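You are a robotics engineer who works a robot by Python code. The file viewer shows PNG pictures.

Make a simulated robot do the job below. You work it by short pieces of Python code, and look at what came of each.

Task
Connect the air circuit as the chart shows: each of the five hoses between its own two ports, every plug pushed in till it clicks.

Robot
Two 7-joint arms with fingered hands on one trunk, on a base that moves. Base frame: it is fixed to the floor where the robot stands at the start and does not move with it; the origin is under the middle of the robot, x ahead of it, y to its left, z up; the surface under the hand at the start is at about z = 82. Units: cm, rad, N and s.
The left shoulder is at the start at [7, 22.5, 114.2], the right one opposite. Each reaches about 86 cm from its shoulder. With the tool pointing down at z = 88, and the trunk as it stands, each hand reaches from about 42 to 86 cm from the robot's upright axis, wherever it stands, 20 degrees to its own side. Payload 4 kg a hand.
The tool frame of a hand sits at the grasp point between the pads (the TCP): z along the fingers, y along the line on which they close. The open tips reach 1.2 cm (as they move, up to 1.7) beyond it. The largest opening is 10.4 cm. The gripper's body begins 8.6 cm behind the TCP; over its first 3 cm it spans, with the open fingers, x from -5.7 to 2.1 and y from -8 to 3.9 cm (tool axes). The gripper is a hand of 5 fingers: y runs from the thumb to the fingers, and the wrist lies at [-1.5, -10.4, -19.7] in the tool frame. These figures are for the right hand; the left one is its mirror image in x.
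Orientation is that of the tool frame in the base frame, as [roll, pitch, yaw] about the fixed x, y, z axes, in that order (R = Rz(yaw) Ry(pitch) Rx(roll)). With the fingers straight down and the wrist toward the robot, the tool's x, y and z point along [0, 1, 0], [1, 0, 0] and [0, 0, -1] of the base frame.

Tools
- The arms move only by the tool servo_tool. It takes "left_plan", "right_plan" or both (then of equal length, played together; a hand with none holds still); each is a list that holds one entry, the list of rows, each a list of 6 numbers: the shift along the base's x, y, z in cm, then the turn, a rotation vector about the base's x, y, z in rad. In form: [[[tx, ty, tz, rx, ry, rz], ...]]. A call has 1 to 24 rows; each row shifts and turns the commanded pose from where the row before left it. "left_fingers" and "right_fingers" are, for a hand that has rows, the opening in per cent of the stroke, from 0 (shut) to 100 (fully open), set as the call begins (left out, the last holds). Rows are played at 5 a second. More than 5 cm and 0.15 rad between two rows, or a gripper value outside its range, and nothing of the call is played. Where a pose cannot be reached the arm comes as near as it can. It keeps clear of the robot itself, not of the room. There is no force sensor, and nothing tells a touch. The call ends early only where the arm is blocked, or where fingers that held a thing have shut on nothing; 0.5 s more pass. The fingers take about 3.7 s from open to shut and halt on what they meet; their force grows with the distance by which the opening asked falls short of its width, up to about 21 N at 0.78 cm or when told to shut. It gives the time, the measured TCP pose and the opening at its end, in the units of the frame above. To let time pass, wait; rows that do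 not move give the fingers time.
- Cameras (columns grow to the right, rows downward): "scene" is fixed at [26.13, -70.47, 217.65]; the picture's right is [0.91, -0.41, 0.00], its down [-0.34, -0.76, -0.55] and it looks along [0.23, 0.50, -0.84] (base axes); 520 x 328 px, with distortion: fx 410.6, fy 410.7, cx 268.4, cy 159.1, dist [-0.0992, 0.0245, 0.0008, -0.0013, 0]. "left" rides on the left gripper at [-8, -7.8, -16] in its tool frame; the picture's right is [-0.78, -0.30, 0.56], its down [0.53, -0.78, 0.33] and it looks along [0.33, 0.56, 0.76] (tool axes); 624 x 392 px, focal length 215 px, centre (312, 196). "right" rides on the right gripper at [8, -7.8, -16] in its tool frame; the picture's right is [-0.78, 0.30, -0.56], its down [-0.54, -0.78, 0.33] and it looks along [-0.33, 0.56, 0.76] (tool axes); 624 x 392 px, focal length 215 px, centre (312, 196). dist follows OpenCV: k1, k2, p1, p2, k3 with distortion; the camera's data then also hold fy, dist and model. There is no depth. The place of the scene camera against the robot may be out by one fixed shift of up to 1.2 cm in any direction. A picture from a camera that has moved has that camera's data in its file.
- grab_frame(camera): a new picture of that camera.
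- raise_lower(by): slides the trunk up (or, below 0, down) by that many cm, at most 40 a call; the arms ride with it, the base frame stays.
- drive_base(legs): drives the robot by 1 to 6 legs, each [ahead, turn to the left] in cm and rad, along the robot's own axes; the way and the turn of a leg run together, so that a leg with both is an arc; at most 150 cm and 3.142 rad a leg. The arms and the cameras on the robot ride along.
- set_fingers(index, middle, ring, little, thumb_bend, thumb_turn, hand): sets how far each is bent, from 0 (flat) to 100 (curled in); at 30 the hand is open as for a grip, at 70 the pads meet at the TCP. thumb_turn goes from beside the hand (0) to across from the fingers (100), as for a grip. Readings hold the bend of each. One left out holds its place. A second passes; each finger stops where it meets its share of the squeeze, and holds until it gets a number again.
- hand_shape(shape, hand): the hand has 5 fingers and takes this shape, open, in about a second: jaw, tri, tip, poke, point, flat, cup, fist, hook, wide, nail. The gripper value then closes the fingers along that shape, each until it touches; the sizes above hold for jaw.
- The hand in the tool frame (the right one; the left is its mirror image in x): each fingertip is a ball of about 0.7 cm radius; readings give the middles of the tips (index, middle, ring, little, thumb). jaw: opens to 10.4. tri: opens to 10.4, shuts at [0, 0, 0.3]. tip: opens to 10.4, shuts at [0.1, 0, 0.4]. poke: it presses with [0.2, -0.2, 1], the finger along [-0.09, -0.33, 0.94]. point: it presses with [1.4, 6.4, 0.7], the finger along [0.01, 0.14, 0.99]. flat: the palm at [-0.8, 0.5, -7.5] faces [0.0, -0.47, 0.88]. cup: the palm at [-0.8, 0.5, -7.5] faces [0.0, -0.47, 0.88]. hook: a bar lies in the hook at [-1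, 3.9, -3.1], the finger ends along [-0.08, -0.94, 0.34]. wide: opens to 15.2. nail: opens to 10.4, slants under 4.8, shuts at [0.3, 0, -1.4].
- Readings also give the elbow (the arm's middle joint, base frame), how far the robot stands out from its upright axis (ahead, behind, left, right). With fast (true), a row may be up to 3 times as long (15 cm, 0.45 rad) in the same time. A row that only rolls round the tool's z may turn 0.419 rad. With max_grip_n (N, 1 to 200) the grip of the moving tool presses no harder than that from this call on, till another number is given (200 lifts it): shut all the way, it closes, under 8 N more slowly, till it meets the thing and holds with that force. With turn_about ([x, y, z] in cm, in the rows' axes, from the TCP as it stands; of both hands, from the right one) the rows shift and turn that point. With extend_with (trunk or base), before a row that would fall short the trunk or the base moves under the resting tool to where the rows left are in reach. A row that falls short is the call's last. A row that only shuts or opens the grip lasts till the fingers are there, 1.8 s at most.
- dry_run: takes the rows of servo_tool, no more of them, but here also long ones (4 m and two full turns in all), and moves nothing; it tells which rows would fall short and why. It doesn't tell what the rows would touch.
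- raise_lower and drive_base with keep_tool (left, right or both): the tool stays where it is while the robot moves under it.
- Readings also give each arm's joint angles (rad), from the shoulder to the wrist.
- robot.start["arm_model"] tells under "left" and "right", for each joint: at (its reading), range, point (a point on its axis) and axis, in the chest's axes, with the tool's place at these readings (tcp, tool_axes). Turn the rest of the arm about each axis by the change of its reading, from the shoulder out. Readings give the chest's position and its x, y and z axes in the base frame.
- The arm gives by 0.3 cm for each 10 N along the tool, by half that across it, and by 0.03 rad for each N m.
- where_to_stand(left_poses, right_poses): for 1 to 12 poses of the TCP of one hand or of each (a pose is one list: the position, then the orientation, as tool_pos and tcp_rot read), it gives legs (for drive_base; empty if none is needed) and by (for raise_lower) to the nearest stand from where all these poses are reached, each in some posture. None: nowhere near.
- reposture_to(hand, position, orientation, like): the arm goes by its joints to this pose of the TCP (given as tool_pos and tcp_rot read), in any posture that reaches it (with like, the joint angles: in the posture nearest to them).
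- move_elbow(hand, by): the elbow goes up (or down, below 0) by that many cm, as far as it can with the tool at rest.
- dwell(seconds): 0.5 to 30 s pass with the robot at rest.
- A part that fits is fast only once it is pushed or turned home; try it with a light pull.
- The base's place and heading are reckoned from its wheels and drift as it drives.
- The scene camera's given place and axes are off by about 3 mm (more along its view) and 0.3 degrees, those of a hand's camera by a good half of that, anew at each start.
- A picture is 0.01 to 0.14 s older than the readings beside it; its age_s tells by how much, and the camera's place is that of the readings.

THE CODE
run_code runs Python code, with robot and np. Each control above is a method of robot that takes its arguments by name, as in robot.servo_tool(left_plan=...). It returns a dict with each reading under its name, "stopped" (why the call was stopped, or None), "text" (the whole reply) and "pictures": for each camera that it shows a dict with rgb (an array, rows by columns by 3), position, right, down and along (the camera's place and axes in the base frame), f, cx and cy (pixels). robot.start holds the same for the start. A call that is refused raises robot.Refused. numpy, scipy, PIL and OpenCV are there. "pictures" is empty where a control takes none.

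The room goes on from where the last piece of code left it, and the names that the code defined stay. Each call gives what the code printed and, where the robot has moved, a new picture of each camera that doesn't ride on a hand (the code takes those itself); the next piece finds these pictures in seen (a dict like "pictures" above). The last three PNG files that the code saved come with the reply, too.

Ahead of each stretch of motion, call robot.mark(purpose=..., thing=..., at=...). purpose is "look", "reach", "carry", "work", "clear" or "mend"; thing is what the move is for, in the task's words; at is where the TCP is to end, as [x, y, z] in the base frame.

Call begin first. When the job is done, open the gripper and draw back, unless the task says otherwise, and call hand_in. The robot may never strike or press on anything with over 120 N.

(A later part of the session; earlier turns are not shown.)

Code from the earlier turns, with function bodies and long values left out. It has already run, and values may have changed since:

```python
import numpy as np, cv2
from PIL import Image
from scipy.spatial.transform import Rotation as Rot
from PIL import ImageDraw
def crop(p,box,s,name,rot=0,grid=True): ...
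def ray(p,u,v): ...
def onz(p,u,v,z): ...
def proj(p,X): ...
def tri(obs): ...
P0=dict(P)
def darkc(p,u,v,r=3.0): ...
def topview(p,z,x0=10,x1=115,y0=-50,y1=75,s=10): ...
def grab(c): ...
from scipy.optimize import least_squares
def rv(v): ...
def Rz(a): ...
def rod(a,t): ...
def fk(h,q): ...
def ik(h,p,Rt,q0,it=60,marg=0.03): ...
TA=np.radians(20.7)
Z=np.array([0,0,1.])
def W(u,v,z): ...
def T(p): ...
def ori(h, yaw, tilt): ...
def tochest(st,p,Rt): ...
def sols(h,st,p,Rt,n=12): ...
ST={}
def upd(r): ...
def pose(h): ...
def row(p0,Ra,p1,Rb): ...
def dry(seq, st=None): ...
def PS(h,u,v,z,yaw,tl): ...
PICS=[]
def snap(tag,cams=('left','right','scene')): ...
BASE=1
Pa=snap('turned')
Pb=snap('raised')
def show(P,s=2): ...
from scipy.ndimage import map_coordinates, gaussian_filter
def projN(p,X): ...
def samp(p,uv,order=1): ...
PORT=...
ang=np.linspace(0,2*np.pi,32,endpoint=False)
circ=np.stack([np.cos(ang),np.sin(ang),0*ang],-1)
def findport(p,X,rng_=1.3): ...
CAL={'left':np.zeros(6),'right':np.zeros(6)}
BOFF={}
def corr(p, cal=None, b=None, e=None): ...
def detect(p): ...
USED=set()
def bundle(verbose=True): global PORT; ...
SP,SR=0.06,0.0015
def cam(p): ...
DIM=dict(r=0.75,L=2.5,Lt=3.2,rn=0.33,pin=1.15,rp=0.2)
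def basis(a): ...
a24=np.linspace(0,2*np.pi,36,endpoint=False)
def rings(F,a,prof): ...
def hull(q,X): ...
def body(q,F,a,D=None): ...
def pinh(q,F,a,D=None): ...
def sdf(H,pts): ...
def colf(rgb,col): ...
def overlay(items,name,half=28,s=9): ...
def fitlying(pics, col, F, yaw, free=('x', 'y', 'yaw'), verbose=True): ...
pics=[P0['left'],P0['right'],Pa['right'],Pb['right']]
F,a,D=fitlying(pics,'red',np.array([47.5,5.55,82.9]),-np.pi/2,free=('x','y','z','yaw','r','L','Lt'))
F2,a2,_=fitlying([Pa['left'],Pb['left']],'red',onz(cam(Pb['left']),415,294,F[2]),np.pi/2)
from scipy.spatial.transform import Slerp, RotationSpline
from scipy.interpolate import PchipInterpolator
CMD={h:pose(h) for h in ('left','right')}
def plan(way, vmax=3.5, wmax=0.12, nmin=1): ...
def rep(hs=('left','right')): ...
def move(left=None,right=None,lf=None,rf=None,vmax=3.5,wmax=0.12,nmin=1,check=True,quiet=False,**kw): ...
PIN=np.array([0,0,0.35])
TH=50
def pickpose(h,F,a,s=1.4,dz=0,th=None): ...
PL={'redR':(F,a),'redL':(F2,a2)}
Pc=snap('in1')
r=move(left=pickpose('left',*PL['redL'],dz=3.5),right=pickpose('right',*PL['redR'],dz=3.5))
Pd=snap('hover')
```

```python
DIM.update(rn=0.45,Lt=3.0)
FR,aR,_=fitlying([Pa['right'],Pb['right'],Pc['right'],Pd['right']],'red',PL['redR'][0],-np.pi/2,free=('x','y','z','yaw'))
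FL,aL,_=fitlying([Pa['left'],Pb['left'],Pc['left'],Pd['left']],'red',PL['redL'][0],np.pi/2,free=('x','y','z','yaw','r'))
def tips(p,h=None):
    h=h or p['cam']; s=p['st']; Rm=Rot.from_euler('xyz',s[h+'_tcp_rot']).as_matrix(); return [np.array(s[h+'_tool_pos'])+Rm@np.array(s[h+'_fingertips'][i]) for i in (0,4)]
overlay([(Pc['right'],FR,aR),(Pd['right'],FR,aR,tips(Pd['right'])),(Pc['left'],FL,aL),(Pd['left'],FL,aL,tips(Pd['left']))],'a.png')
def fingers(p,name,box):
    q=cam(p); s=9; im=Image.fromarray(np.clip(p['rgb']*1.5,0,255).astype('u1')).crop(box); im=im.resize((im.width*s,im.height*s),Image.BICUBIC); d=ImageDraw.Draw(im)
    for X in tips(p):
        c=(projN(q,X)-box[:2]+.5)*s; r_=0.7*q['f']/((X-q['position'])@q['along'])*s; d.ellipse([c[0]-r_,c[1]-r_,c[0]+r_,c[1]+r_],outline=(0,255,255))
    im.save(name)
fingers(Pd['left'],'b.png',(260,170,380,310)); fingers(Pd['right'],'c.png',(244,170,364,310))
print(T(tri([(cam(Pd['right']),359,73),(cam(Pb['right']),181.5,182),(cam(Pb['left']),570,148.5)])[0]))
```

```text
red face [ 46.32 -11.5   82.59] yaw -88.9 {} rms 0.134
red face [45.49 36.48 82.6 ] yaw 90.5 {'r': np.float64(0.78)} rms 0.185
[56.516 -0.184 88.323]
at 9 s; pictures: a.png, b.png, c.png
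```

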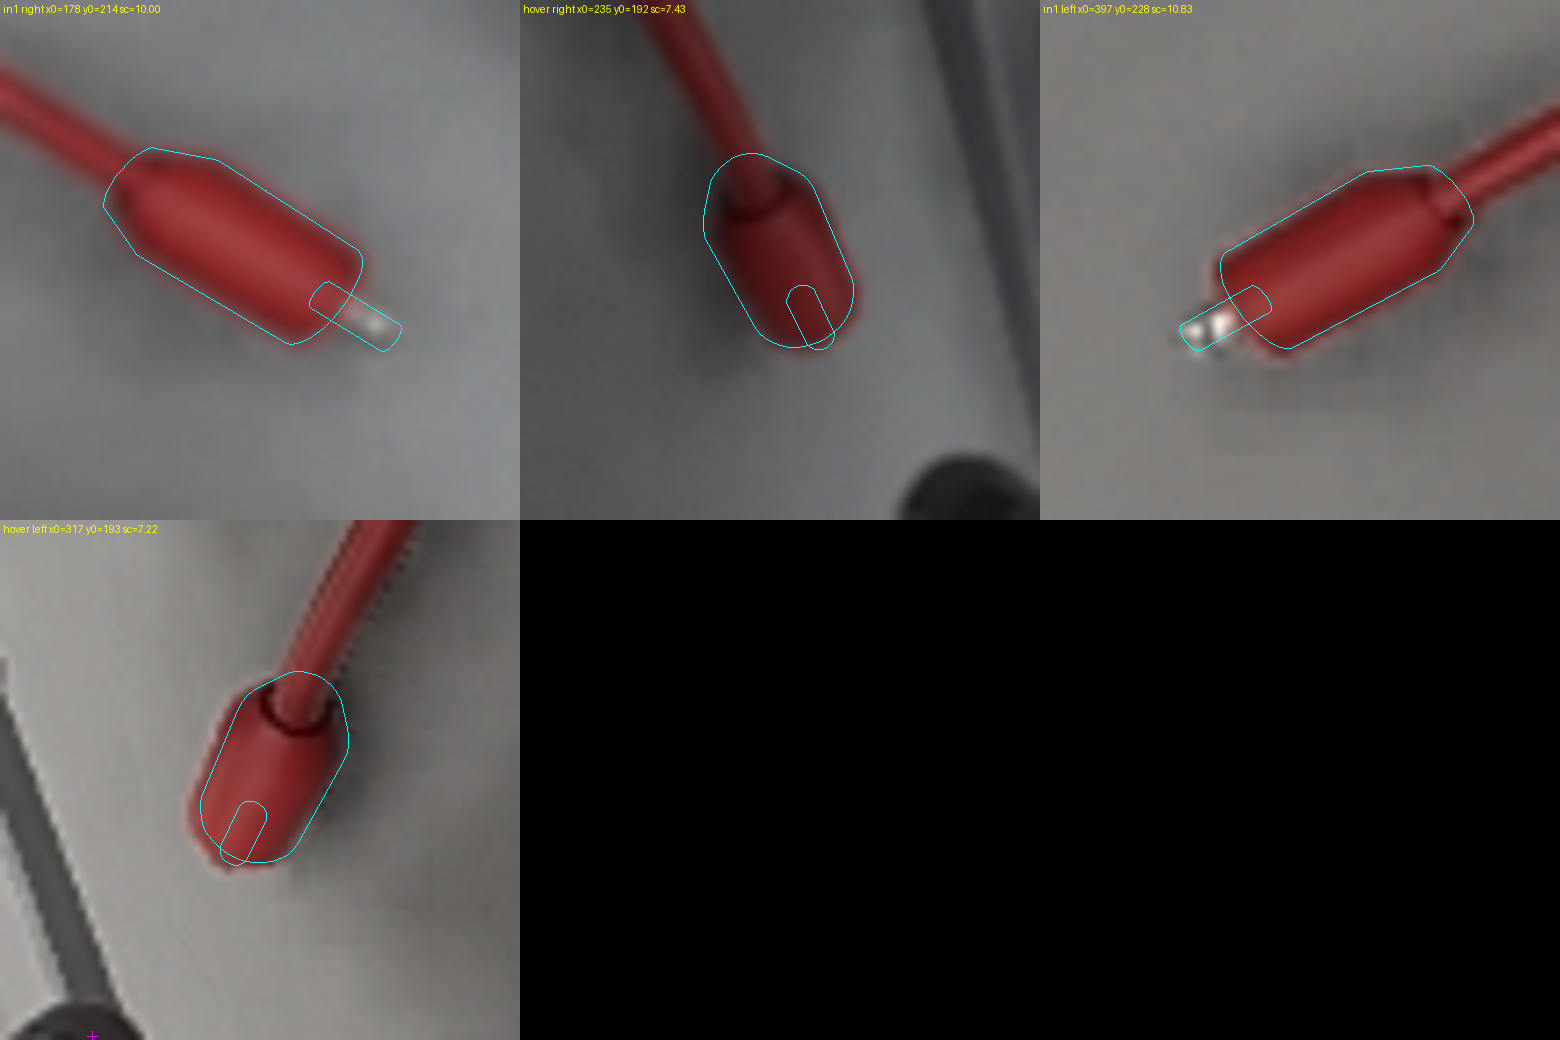

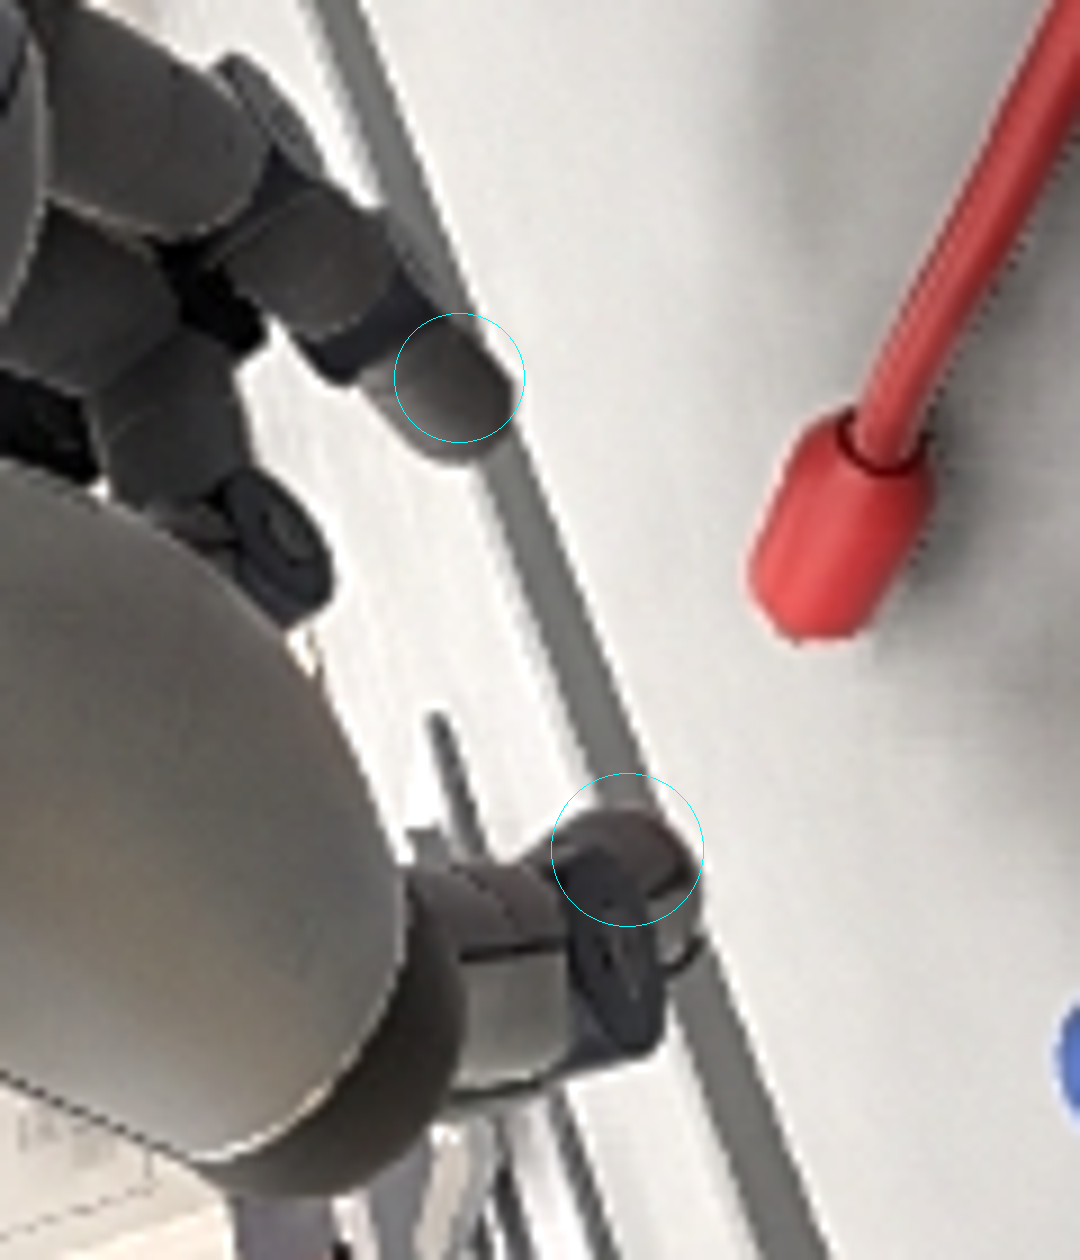

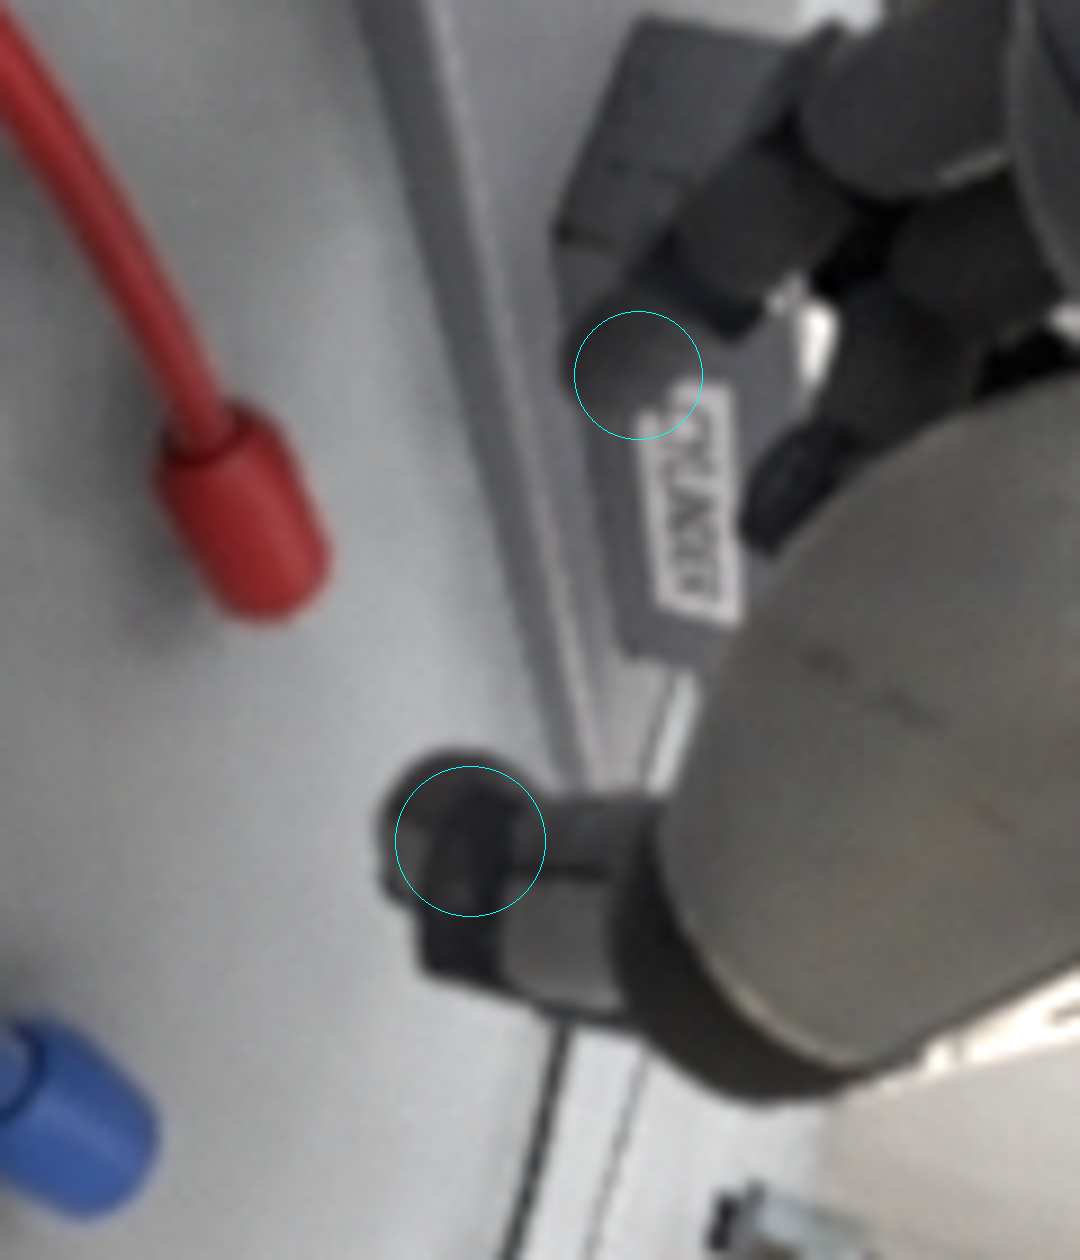

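```python
TIPOBS=[('left',[0.0,2.66,0.42],(309.7,213.9)),('left',[-0.02,-2.74,0.32],(328.7,267.6)),('right',[0,2.66,0.42],(312.9,209.3)),('right',[-0.02,-2.72,0.32],(294.1,261.2))]
def mount(h):
    ps=[p for p in PICS if p['cam']==h]; T_=[];M_=[]
    for p in ps:
        s=p['st']; Rm=Rot.from_euler('xyz',s[h+'_tcp_rot']).as_matrix(); T_.append(Rm.T@(p['position']-s[h+'_tool_pos'])); M_.append(Rm.T@np.stack([p['right'],p['down'],p['along']],1))
    Mm=Rot.from_matrix(M_).mean(); print(h,np.mean(T_,0),np.std(T_,0),(Rot.from_matrix(M_)*Mm.inv()).as_rotvec().std(0)*1000)
    M=Mm.as_matrix(); return dict(position=np.mean(T_,0),right=M[:,0],down=M[:,1],along=M[:,2],f=214.9,cx=312.,cy=196.,cam=h)
MNT={h:mount(h) for h in ('left','right')}
from scipy.sparse import lil_matrix
EXTRA=[]
def bundle(verbose=False):
    pics=[p for p in PICS if p['cam']!='scene' and p.get('obs')]
    keys=list(PORT); bases=sorted({p['base'] for p in pics}-{BASE})
    n0=12+3*len(keys); n1=n0+3*len(bases)
    idx=[[keys.index(k) for k in p['obs']] for p in pics]; ob=[np.array(list(p['obs'].values())) for p in pics]
    def res(x):
        cal={'left':x[:6],'right':x[6:12]}; Xs=x[12:n0].reshape(-1,3); out=[]
        for i,p in enumerate(pics):
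            b=x[n0+3*bases.index(p['base']):][:3] if p['base']!=BASE else None
            q=corr(p,cal[p['cam']],b,x[n1+6*i:][:6]); out.append(((projN(q,Xs[idx[i]])-ob[i])/0.15).ravel())
        out.append((x[n1:].reshape(-1,6)/([SP]*3+[SR]*3)).ravel())
        out.append(x[:12]/(([.15]*3+[.003]*3)*2)); out.append((x[n0:n1].reshape(-1,3)/[2,2,.04]).ravel())
        out.append((Xs[:,2]-Xs[:,2].mean())/0.02)
        for h,X,uv in TIPOBS: out.append((projN(corr(MNT[h],cal[h]),X)-uv)/0.9)
        out.append([(np.linalg.norm(Xs[keys.index('S')]-Xs[keys.index('B')])-15)/.05])
        return np.concatenate(out)
    x0=np.r_[CAL['left'],CAL['right'],np.array([PORT[k] for k in keys]).ravel(),np.concatenate([BOFF.get(b,np.zeros(3)) for b in bases]+[p.get('e',np.zeros(6)) for p in pics])]
    offs=np.r_[0,np.cumsum([2*len(i) for i in idx])]
    def jac(x):
        r0=res(x); J=np.zeros((len(r0),len(x)))
        for k in range(n1):
            y=x.copy(); y[k]+=1e-5; J[:,k]=(res(y)-r0)/1e-5
        for k in range(6):
            y=x.copy(); y[n1+k::6]+=1e-5; d=(res(y)-r0)/1e-5
            for i in range(len(pics)):
                J[offs[i]:offs[i+1],n1+6*i+k]=d[offs[i]:offs[i+1]]; j=offs[-1]+6*i+k; J[j,n1+6*i+k]=d[j]
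        return J
    o=least_squares(res,x0,jac=jac,loss='soft_l1',f_scale=2,x_scale='jac',max_nfev=25); x=o.x
    CAL['left'],CAL['right']=x[:6],x[6:12]
    for i,k in enumerate(keys): PORT[k]=x[12+3*i:][:3]
    for i,b in enumerate(bases): BOFF[b]=x[n0+3*i:][:3]
    sd=np.sqrt(np.diag(np.linalg.inv(o.jac.T@o.jac)))
    for i,p in enumerate(pics):
        p['e']=x[n1+6*i:][:6]
        if verbose or i>=len(pics)-2: print(p['tag'],p['cam'],list(p['obs']),'rms px',round(.15*np.sqrt((o.fun[offs[i]:offs[i+1]]**2).mean()),2),p['e'][:3].round(2),(p['e'][3:]*1000).round(1))
    print('cal',{k:np.r_[v[:3].round(2),(v[3:]*1000).round(1)].tolist() for k,v in CAL.items()},'sd',sd[12:15].round(2),'P',T(PORT['P']).round(2),'R',T(PORT['R']).round(2))
bundle(True)
def chroma(rgb,col):
    return colf(rgb,col)/(rgb.astype(float).max(-1)+15)
def fitlying(pics,col,F,yaw,free=('x','y','yaw'),verbose=True):
    par=dict(x=F[0],y=F[1],z=F[2],yaw=yaw,el=0.,**DIM)
    def un(x):
        d=dict(par); d.update(zip(free,x)); return np.array([d['x'],d['y'],d['z']]),Rz(TA+d['yaw'])[:,0]*np.cos(d['el'])+Z*np.sin(d['el']),d
    x=np.array([par[k] for k in free])
    for soft in (2.5,1.2,0.8):
        F,a,D=un(x); data=[]
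        for p in pics:
            q=cam(p); H=body(q,F,a,D); lo=np.maximum(H.min(0)-9,0).astype(int); hi=np.minimum(H.max(0)+9,[623,391]).astype(int)
            ys,xs=np.mgrid[lo[1]:hi[1]+1,lo[0]:hi[0]+1]; pts=np.stack([xs.ravel(),ys.ravel()],1); d=sdf(H,pts); k=d<2+2*soft; pts=pts[k]; d=d[k]
            g=(chroma if col!='black' else colf)(p['rgb'][pts[:,1],pts[:,0]],col); bg=np.median(g[d>2]); fg=np.percentile(g[d<-1],60)
            data.append((q,pts,np.clip((g-bg)/(fg-bg),0,1)))
        def res(x):
            F,a,D=un(x); out=[]
            for q,pts,al in data:
                d=np.minimum(sdf(body(q,F,a,D),pts),sdf(hull(q,rings(F,a,[(2,.3),(6,.3)])),pts))
                out.append(1/(1+np.exp(np.clip(d/soft*1.7,-30,30)))-al)
            return np.concatenate(out)
        o=least_squares(res,x,loss='soft_l1',f_scale=.3); x=o.x
    F,a,D=un(x)
    if verbose: print(col,'face',T(F).round(2),'yaw',round(np.degrees(D['yaw']),1),'el',round(np.degrees(D['el']),1),{k:round(D[k],2) for k in free if k in DIM},'rms',np.sqrt((o.fun**2).mean()).round(3))
    return F,a,D
FR,aR,_=fitlying([Pa['right'],Pb['right'],Pc['right'],Pd['right']],'red',FR,-np.pi/2,free=('x','y','z','yaw','r','L','Lt'))
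FL,aL,_=fitlying([Pa['left'],Pb['left'],Pc['left'],Pd['left']],'red',FL,np.pi/2,free=('x','y','z','yaw','r','L','Lt'))
PL['redR']=(FR,aR);PL['redL']=(FL,aL)
for nm,h,uv,yw in [('blueL','left',(441,319),90),('greenL','left',(412,355),90),('blueR','right',(197,309.5),-90),('greenR','right',(126,317.5),-90)]:
    PL[nm]=fitlying([Pa[h],Pb[h],Pc[h],Pd[h]][(1 if 'green' in nm else 0):],nm[:-1],onz(cam(Pb[h]),*uv,82.7),np.radians(yw),free=('x','y','z','yaw','r'))[:2]
```

```text
left [ -7.91   -7.889 -15.992] [0.035 0.087 0.023] [1.112 1.558 0.994]
right [  8.059  -7.83  -16.049] [0.068 0.095 0.083] [0.87  0.968 0.713]
start right ['X', 'A', 'B', 'OUT', 'L', 'R'] rms px 0.04 [-0.04  0.01  0.01] [0.8 0.1 0.1]
start left ['P', 'Q', 'S', 'X', 'A', 'B', 'IN', 'OUT', 'L', 'R'] rms px 0.03 [ 0.04 -0.01 -0.02] [ 0.6 -0.7  0.7]
turned left ['P', 'Q', 'S', 'X', 'A', 'IN'] rms px 0.01 [-0.01 -0.04  0.  ] [-1.1  0.  -0.2]
turned right ['P', 'Q', 'S', 'X', 'A', 'B', 'IN', 'OUT', 'L'] rms px 0.03 [-0.01  0.02 -0.05] [-0.1  0.8  0.2]
raised left ['P', 'Q', 'S', 'X', 'A', 'B', 'IN', 'OUT'] rms px 0.03 [-0.05  0.03 -0.  ] [ 0.8  1.5 -0.1]
raised right ['P', 'Q', 'S', 'X', 'A', 'B', 'IN', 'OUT', 'L', 'R'] rms px 0.04 [-0.03 -0.02  0.04] [-0.3  0.4  0.1]
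in1 left ['P', 'Q'] rms px 0.04 [ 0.03 -0.01  0.01] [-0.1 -0.6 -0.1]
in1 right ['S', 'X', 'A', 'B', 'IN', 'OUT', 'L', 'R'] rms px 0.04 [0.06 0.02 0.  ] [-0.1 -0.7 -0.1]
cal {'left': [0.04, -0.31, 0.09, -1.1, -1.4, 0.3], 'right': [0.12, 0.16, -0.13, -3.6, -2.4, -0.6]} sd [0.09 0.07 0.12] P [60.69 17.78 87.09] R [ 57.09 -27.84  87.09]
red face [ 46.33 -11.67  82.9 ] yaw -89.0 el 0.0 {'r': np.float64(0.71), 'L': np.float64(2.25), 'Lt': np.float64(2.93)} rms 0.075
red face [45.59 36.31 82.64] yaw 91.0 el 0.0 {'r': np.float64(0.74), 'L': np.float64(2.27), 'Lt': np.float64(3.02)} rms 0.065
blue face [39.74 34.08 82.63] yaw 91.0 el 0.0 {'r': np.float64(0.73)} rms 0.069
green face [35.81 42.65 82.67] yaw 90.8 el 0.0 {'r': np.float64(0.72)} rms 0.073
blue face [ 40.51 -13.9   82.91] yaw -89.3 el 0.0 {'r': np.float64(0.71)} rms 0.091
green face [36.7  -5.43 82.93] yaw -88.9 el 0.0 {'r': np.float64(0.7)} rms 0.154
at 9 s; pictures: none, as the robot has not moved
```

```python
for k in PL:
    F,a=PL[k]; F=F.copy(); F[2]=82.75; PL[k]=(F,a)
r=move(left=pickpose('left',*PL['redL'],dz=0.0),right=pickpose('right',*PL['redR'],dz=0.0),lf=26,rf=26,vmax=1.5)
Pe=snap('down')
def own(P,name='a.png',g=1.5):
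    ims=[]
    for h,box in (('left',(270,180,360,280)),('right',(264,180,354,280))):
        if h not in P: continue
        p=P[h]; q=corr(MNT[h]); s=8; im=Image.fromarray(np.clip(p['rgb']*g,0,255).astype('u1')).crop(box); im=im.resize((im.width*s,im.height*s),Image.BICUBIC); d=ImageDraw.Draw(im)
        tp=[np.array(p['st'][h+'_fingertips'][i]) for i in (0,4)]
        d.line([tuple((projN(q,X)-box[:2]+.5)*s) for X in tp],fill=(255,255,0))
        if h in HELD:
            Ft,at=HELD[h]; H=body(q,Ft,at); d.line([tuple(v) for v in (np.vstack([H,H[:1]])-box[:2]+.5)*s],fill=(0,255,255))
        ims.append(im)
    out=Image.new('RGB',(720*len(ims),800))
    for i,im in enumerate(ims): out.paste(im,(720*i,0))
    out.save(name)
def nominal(h,s=1.4,th=None):
    th=np.radians(TH if th is None else th); a=np.array([np.cos(th)*(1 if h=='left' else -1),0,np.sin(th)]); return PIN+s*a,a
HELD={h:nominal(h) for h in ('left','right')}
own(Pe)
```

```text
rows 4 t 10.3 chest z 124.04
left T [45.64 34.56 83.11] err [ 0.03 -0.09  0.14] rot err [ 1. -2. -1.] w 2.69 tips [-0.02, 2.02, 0.44] [0.04, -2.07, 0.35] q [0.55, 0.85, -1.25, 1.95, -0.18, -1.73, 0.81] elb [ 20.  46. 105.]
right T [46.19 -9.95 82.99] err [-0.11  0.06  0.02] rot err [ 3.  2. -4.] w 2.58 tips [0.1, 1.62, 0.35] [0.02, -1.77, 0.21] q [1.27, 0.04, -2.13, 1.6, 0.65, -1.91, 1.48] elb [ 38. -22. 113.]
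at 10 s; pictures: scene, a.png
```

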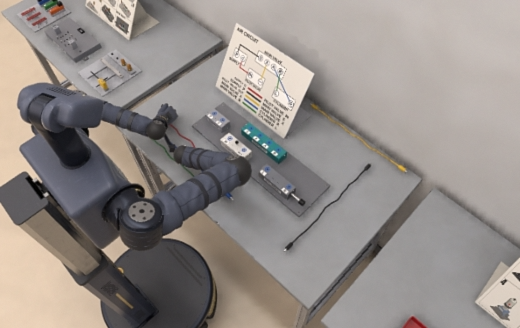

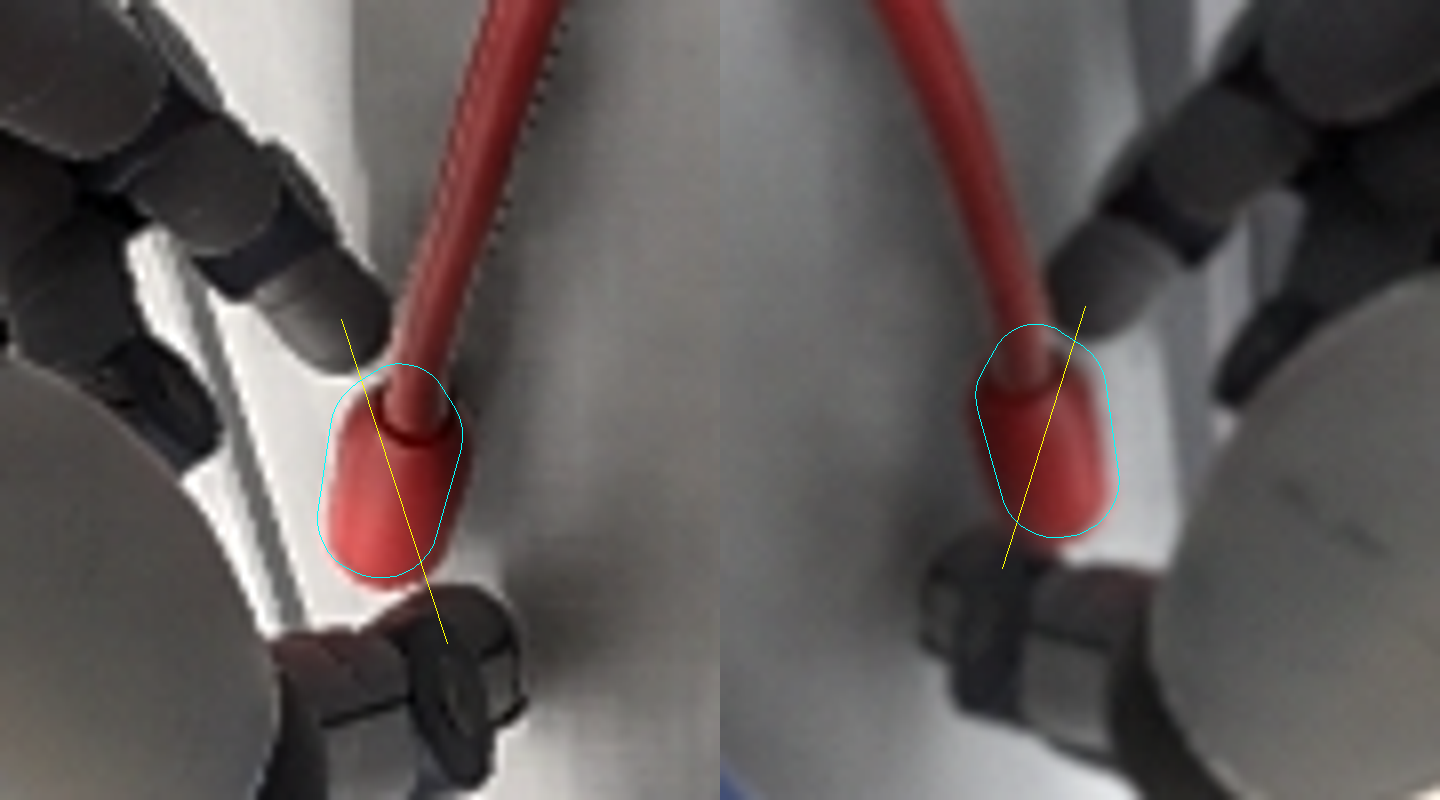

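```python
def off(h,du=0,dv=0,dz=0): return (CMD[h][0]+W(du,dv,dz),CMD[h][1])
r=move(left=off('left',-0.08,0.1,-0.12),right=off('right',-0.08,-0.1,-0.1),lf=0,rf=0,nmin=5)
print(ST['left_bend'],ST['right_bend'])
Pf=snap('shut'); own(Pf)
```

```text
rows 5 t 12.7 chest z 124.05
left T [45.57 34.68 83.15] err [ 0.03 -0.06  0.3 ] rot err [ 3. -2.  2.] w 0.81 tips [-0.09, 1.13, 0.38] [-0.02, -1.36, 0.31] q [0.55, 0.85, -1.25, 1.95, -0.18, -1.72, 0.81] elb [ 20.  46. 105.]
right T [ 46.05 -10.2   83.03] err [-0.17 -0.09  0.16] rot err [ 3. -2. -4.] w 1.35 tips [0.02, 1.24, 0.26] [-0.06, -1.12, 0.22] q [1.27, 0.04, -2.13, 1.6, 0.65, -1.92, 1.48] elb [ 38. -22. 113.]
[66.0, 100.0, 100.0, 100.0, 66.0, 100.0] [65.0, 100.0, 100.0, 100.0, 66.0, 100.0]
at 13 s; pictures: scene, a.png
```

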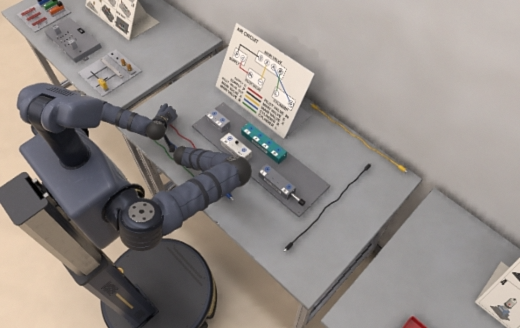

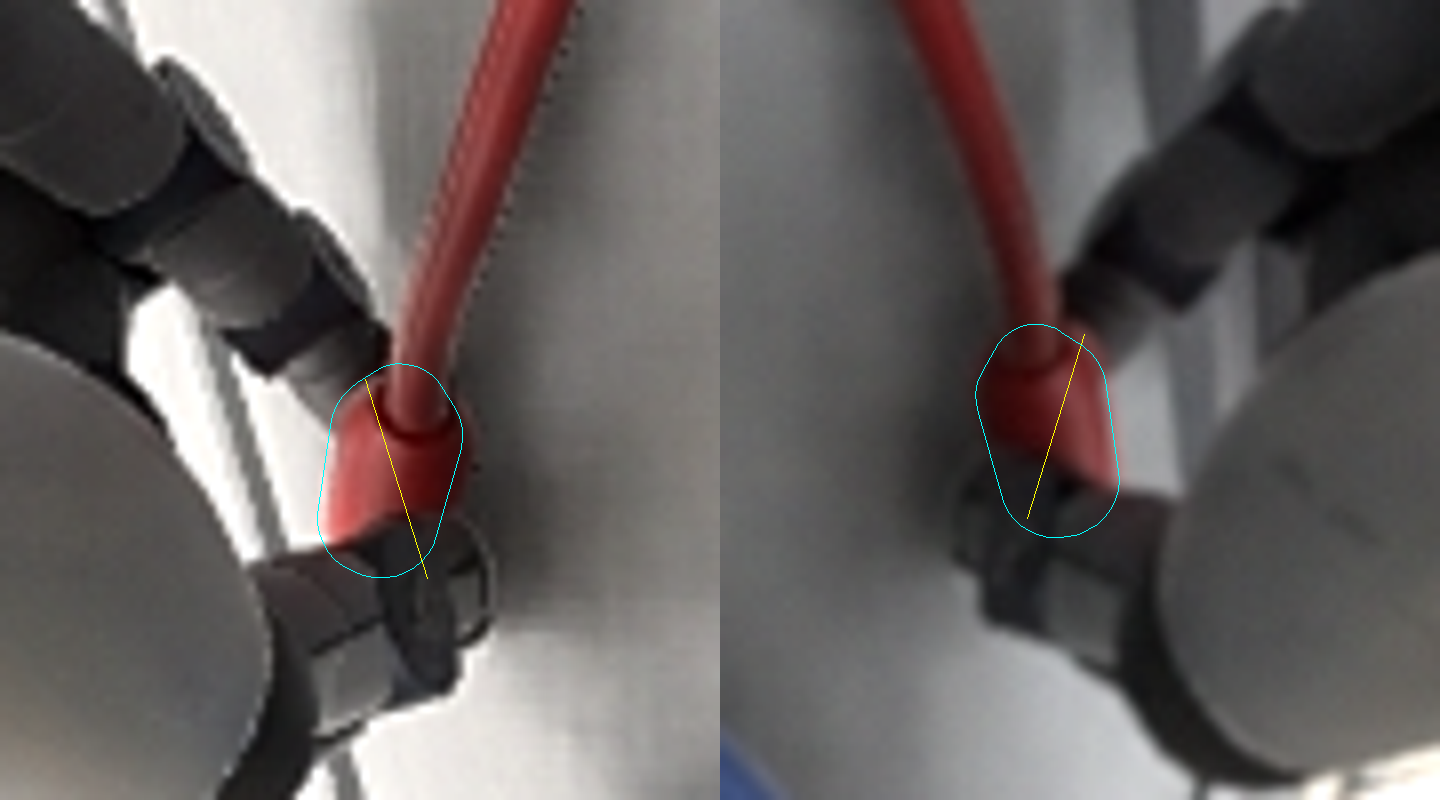

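```python
robot.mark(purpose="carry",thing="red hose",at=(PORT['Q']+[0,0,4]).round(1).tolist())
r=move(left=[PS('left',45.6,34.3,85,1,50),PS('left',47,29,93,0,12)],right=[PS('right',46.2,-9.7,85,1,50),PS('right',47,-9,93,0,12)],vmax=2.5,wmax=.11)
Pg=snap('lift'); own(Pg); crop(Pg['scene'],(110,60,330,240),6,'s.png')
def both(P,name='lr.png',s=2):
    im=np.vstack([P['left']['rgb'],P['right']['rgb']]); Image.fromarray(im).resize((624*s,784*s),Image.BICUBIC).save(name)
both(Pg)
```

```text
rows 8 t 14.8 chest z 124.03
left T [47.04 28.91 93.05] err [ 0.04 -0.09  0.05] rot err [-1.  1. -2.] w 1.0 tips [-0.09, 1.13, 0.38] [-0.11, -1.3, 0.25] q [0.6, 1.08, -0.86, 2.23, 0.49, -1.44, 0.92] elb [ 18.  51. 111.]
right T [46.99 -9.04 92.98] err [-0.01 -0.04 -0.02] rot err [-1. -1.  5.] w 1.25 tips [0.07, 1.27, 0.42] [0.08, -1.15, 0.14] q [1.45, 0.5, -1.83, 2.1, 0.68, -1.6, 1.63] elb [ 37. -36. 120.]
at 15 s; pictures: scene, a.png, s.png, lr.png
```

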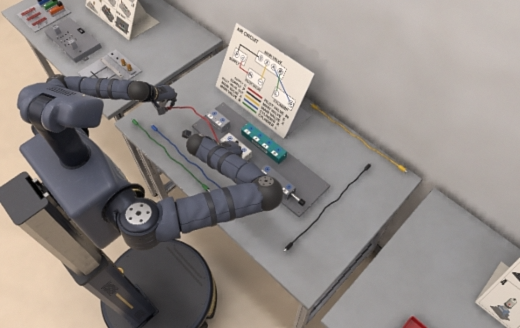

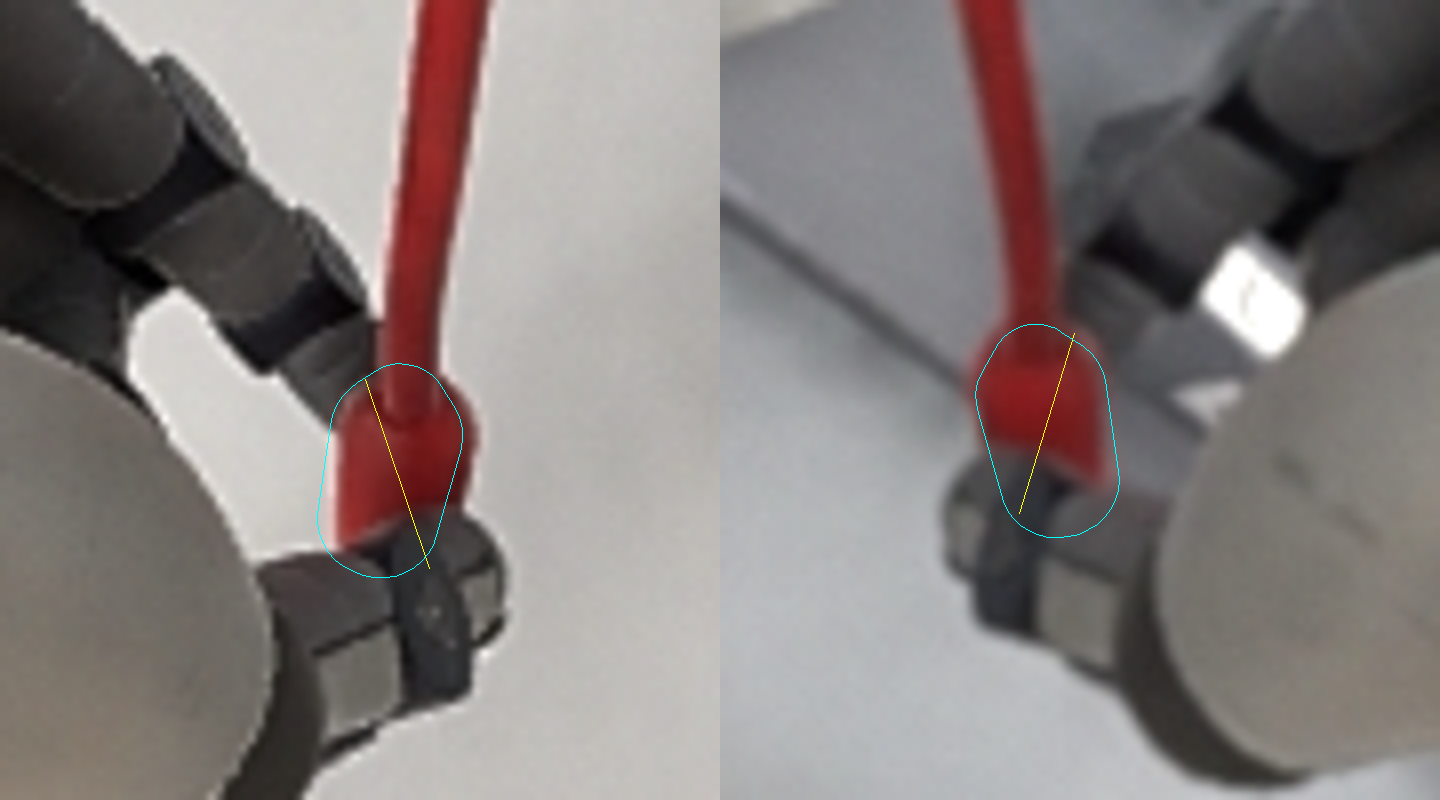

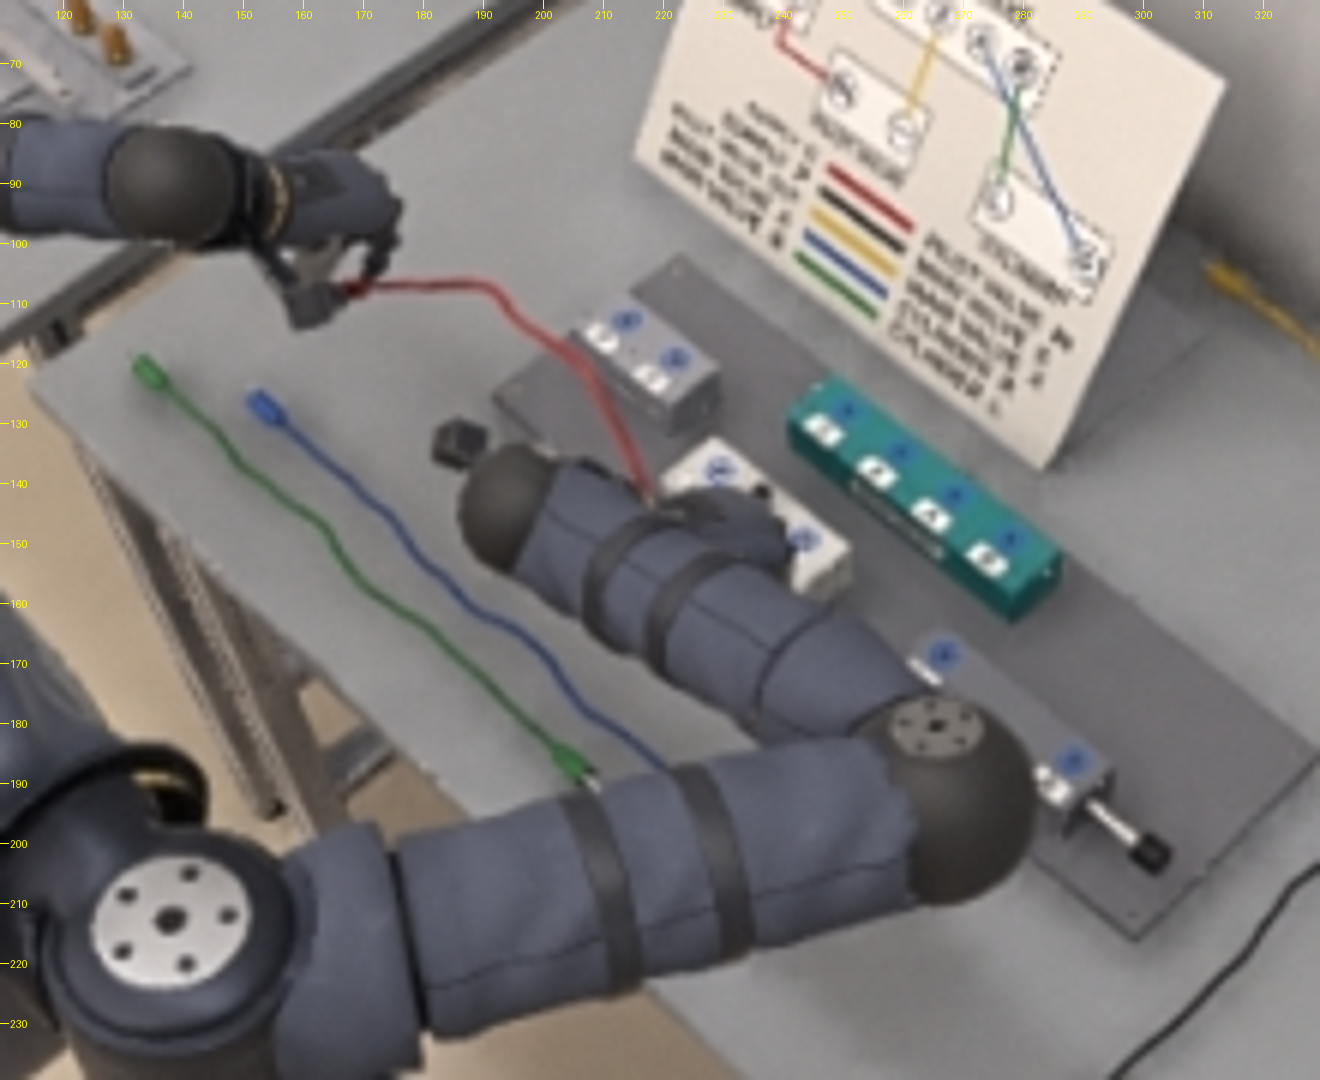

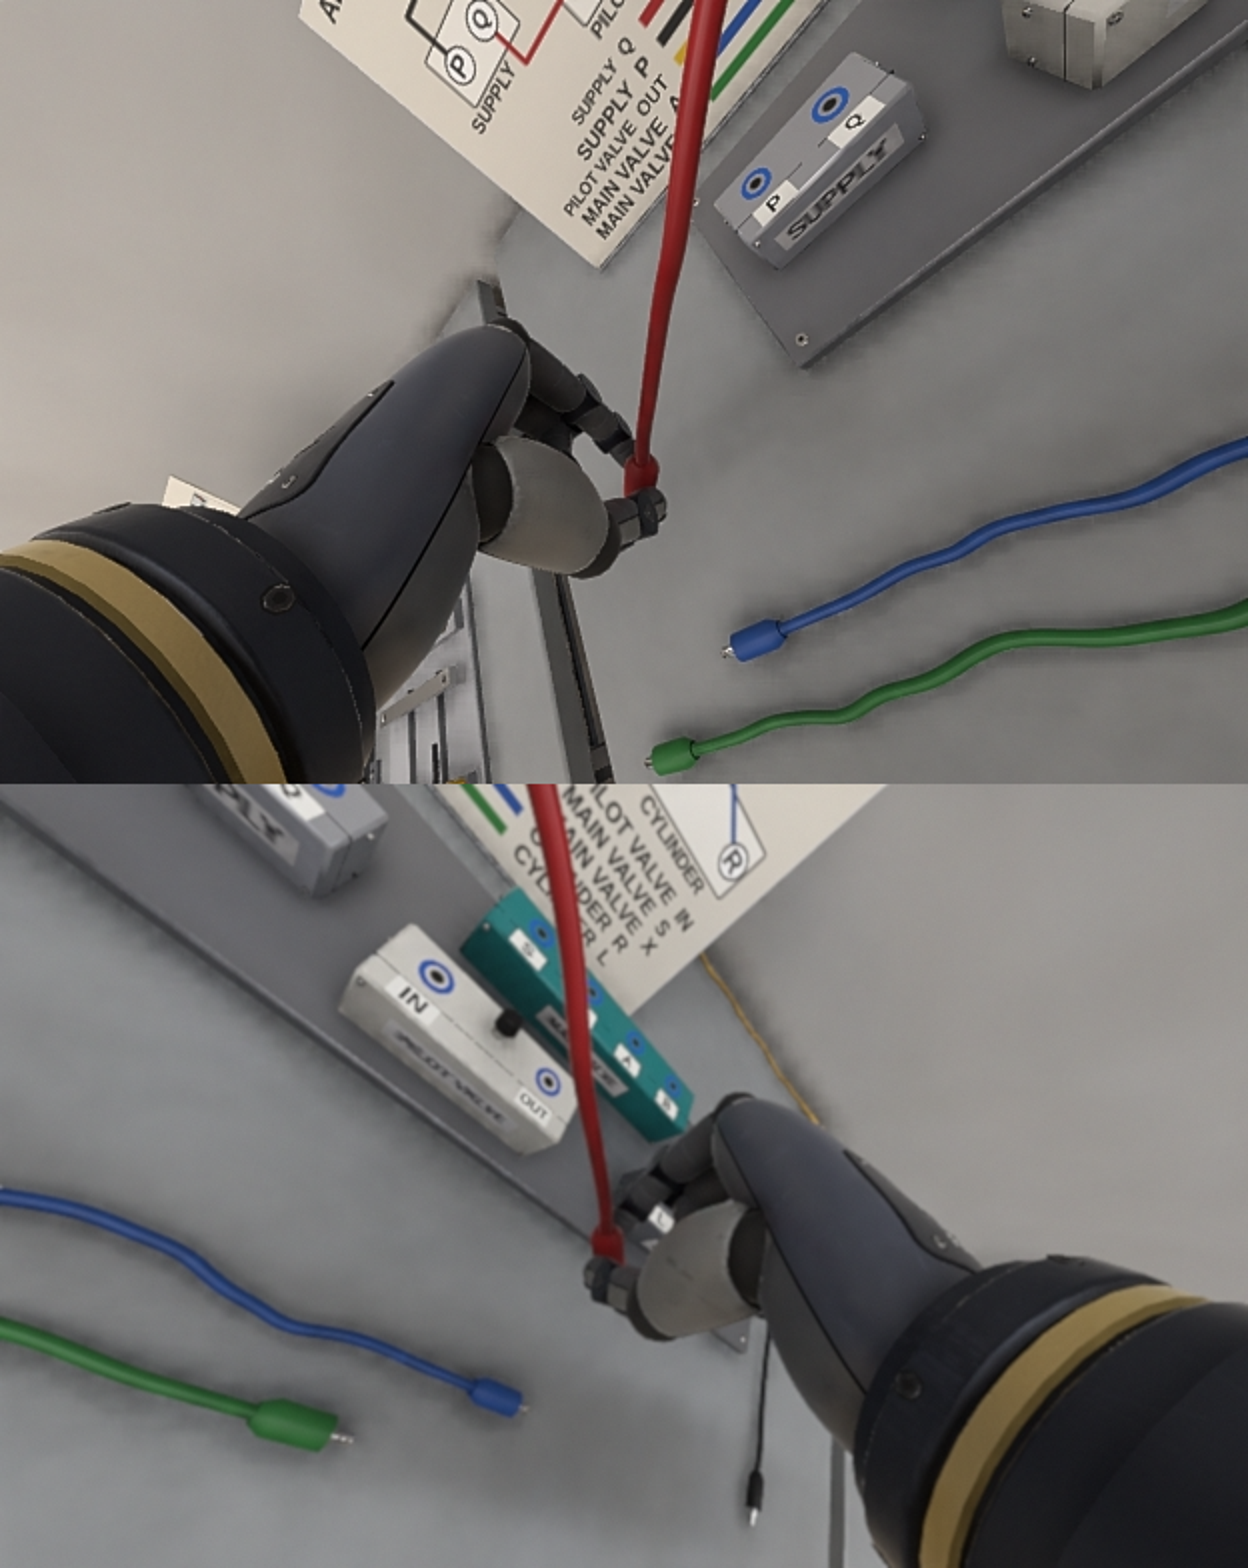

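```python
for c in ('left','right'): detect(Pg[c])
def align(h,yaw,at):
    # tool orientation with the held plug pointing straight down
    R1=ori(h,yaw,TH-90); w=R1@at; ax=np.cross(w,-Z); s=np.linalg.norm(ax)
    return rv(ax/max(s,1e-9)*np.arctan2(s,-w[2]))@R1
def over(h,X,yaw,dz):
    Ft,at=HELD[h]; Rm=align(h,yaw,at); X=PORT[X] if isinstance(X,str) else X
    return (X+dz*Z-Rm@(Ft+DIM['pin']*at),Rm)
HELD={h:nominal(h,1.5,54) for h in ('left','right')}
r=move(left=[PS('left',55,19,95,0,-22),over('left','Q',0,2.0)],right=[PS('right',50,-7,95,0,-22),over('right',W(54,-4,87.1),-15,4.5)],vmax=2.8,wmax=.11)
Ph=snap('overQ')
for c in ('left','right'): detect(Ph[c])
bundle()
both(Ph); own(Ph); crop(Ph['scene'],(110,60,330,240),4,'s.png')
```

```text
rows 10 t 18.0 chest z 124.22
left T [60.74 12.95 92.07] err [-0.02 -0.02 -0.01] rot err [ 2.  4. -7.] w 0.88 tips [-0.2, 1.05, 0.37] [-0.02, -1.34, 0.3] q [0.65, 0.68, -0.74, 1.64, 0.96, -0.85, 0.8] elb [ 24.  42. 104.]
right T [53.99 -4.28 94.6 ] err [ 0.05 -0.08  0.02] rot err [ 4.  4. -0.] w 1.17 tips [0.07, 1.27, 0.42] [-0.04, -1.17, 0.26] q [1.14, 0.73, -1.55, 2.02, 0.39, -1.0, 2.05] elb [ 30. -43. 113.]
overQ left ['S', 'X', 'A', 'B', 'IN', 'OUT'] rms px 0.03 [ 0.04 -0.01 -0.01] [-0.4 -0.4 -0.1]
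overQ right ['Q', 'S', 'X', 'IN'] rms px 0.06 [ 0.01 -0.03  0.04] [-0.4 -0.8  0.1]
cal {'left': [0.03, -0.31, 0.1, -1.3, -0.6, -0.1], 'right': [0.08, 0.12, -0.23, -3.4, -1.9, -1.1]} sd [0.07 0.06 0.09] P [60.62 17.81 87.21] R [ 57.06 -27.71  87.21]
at 19 s; pictures: scene, lr.png, a.png, s.png
```

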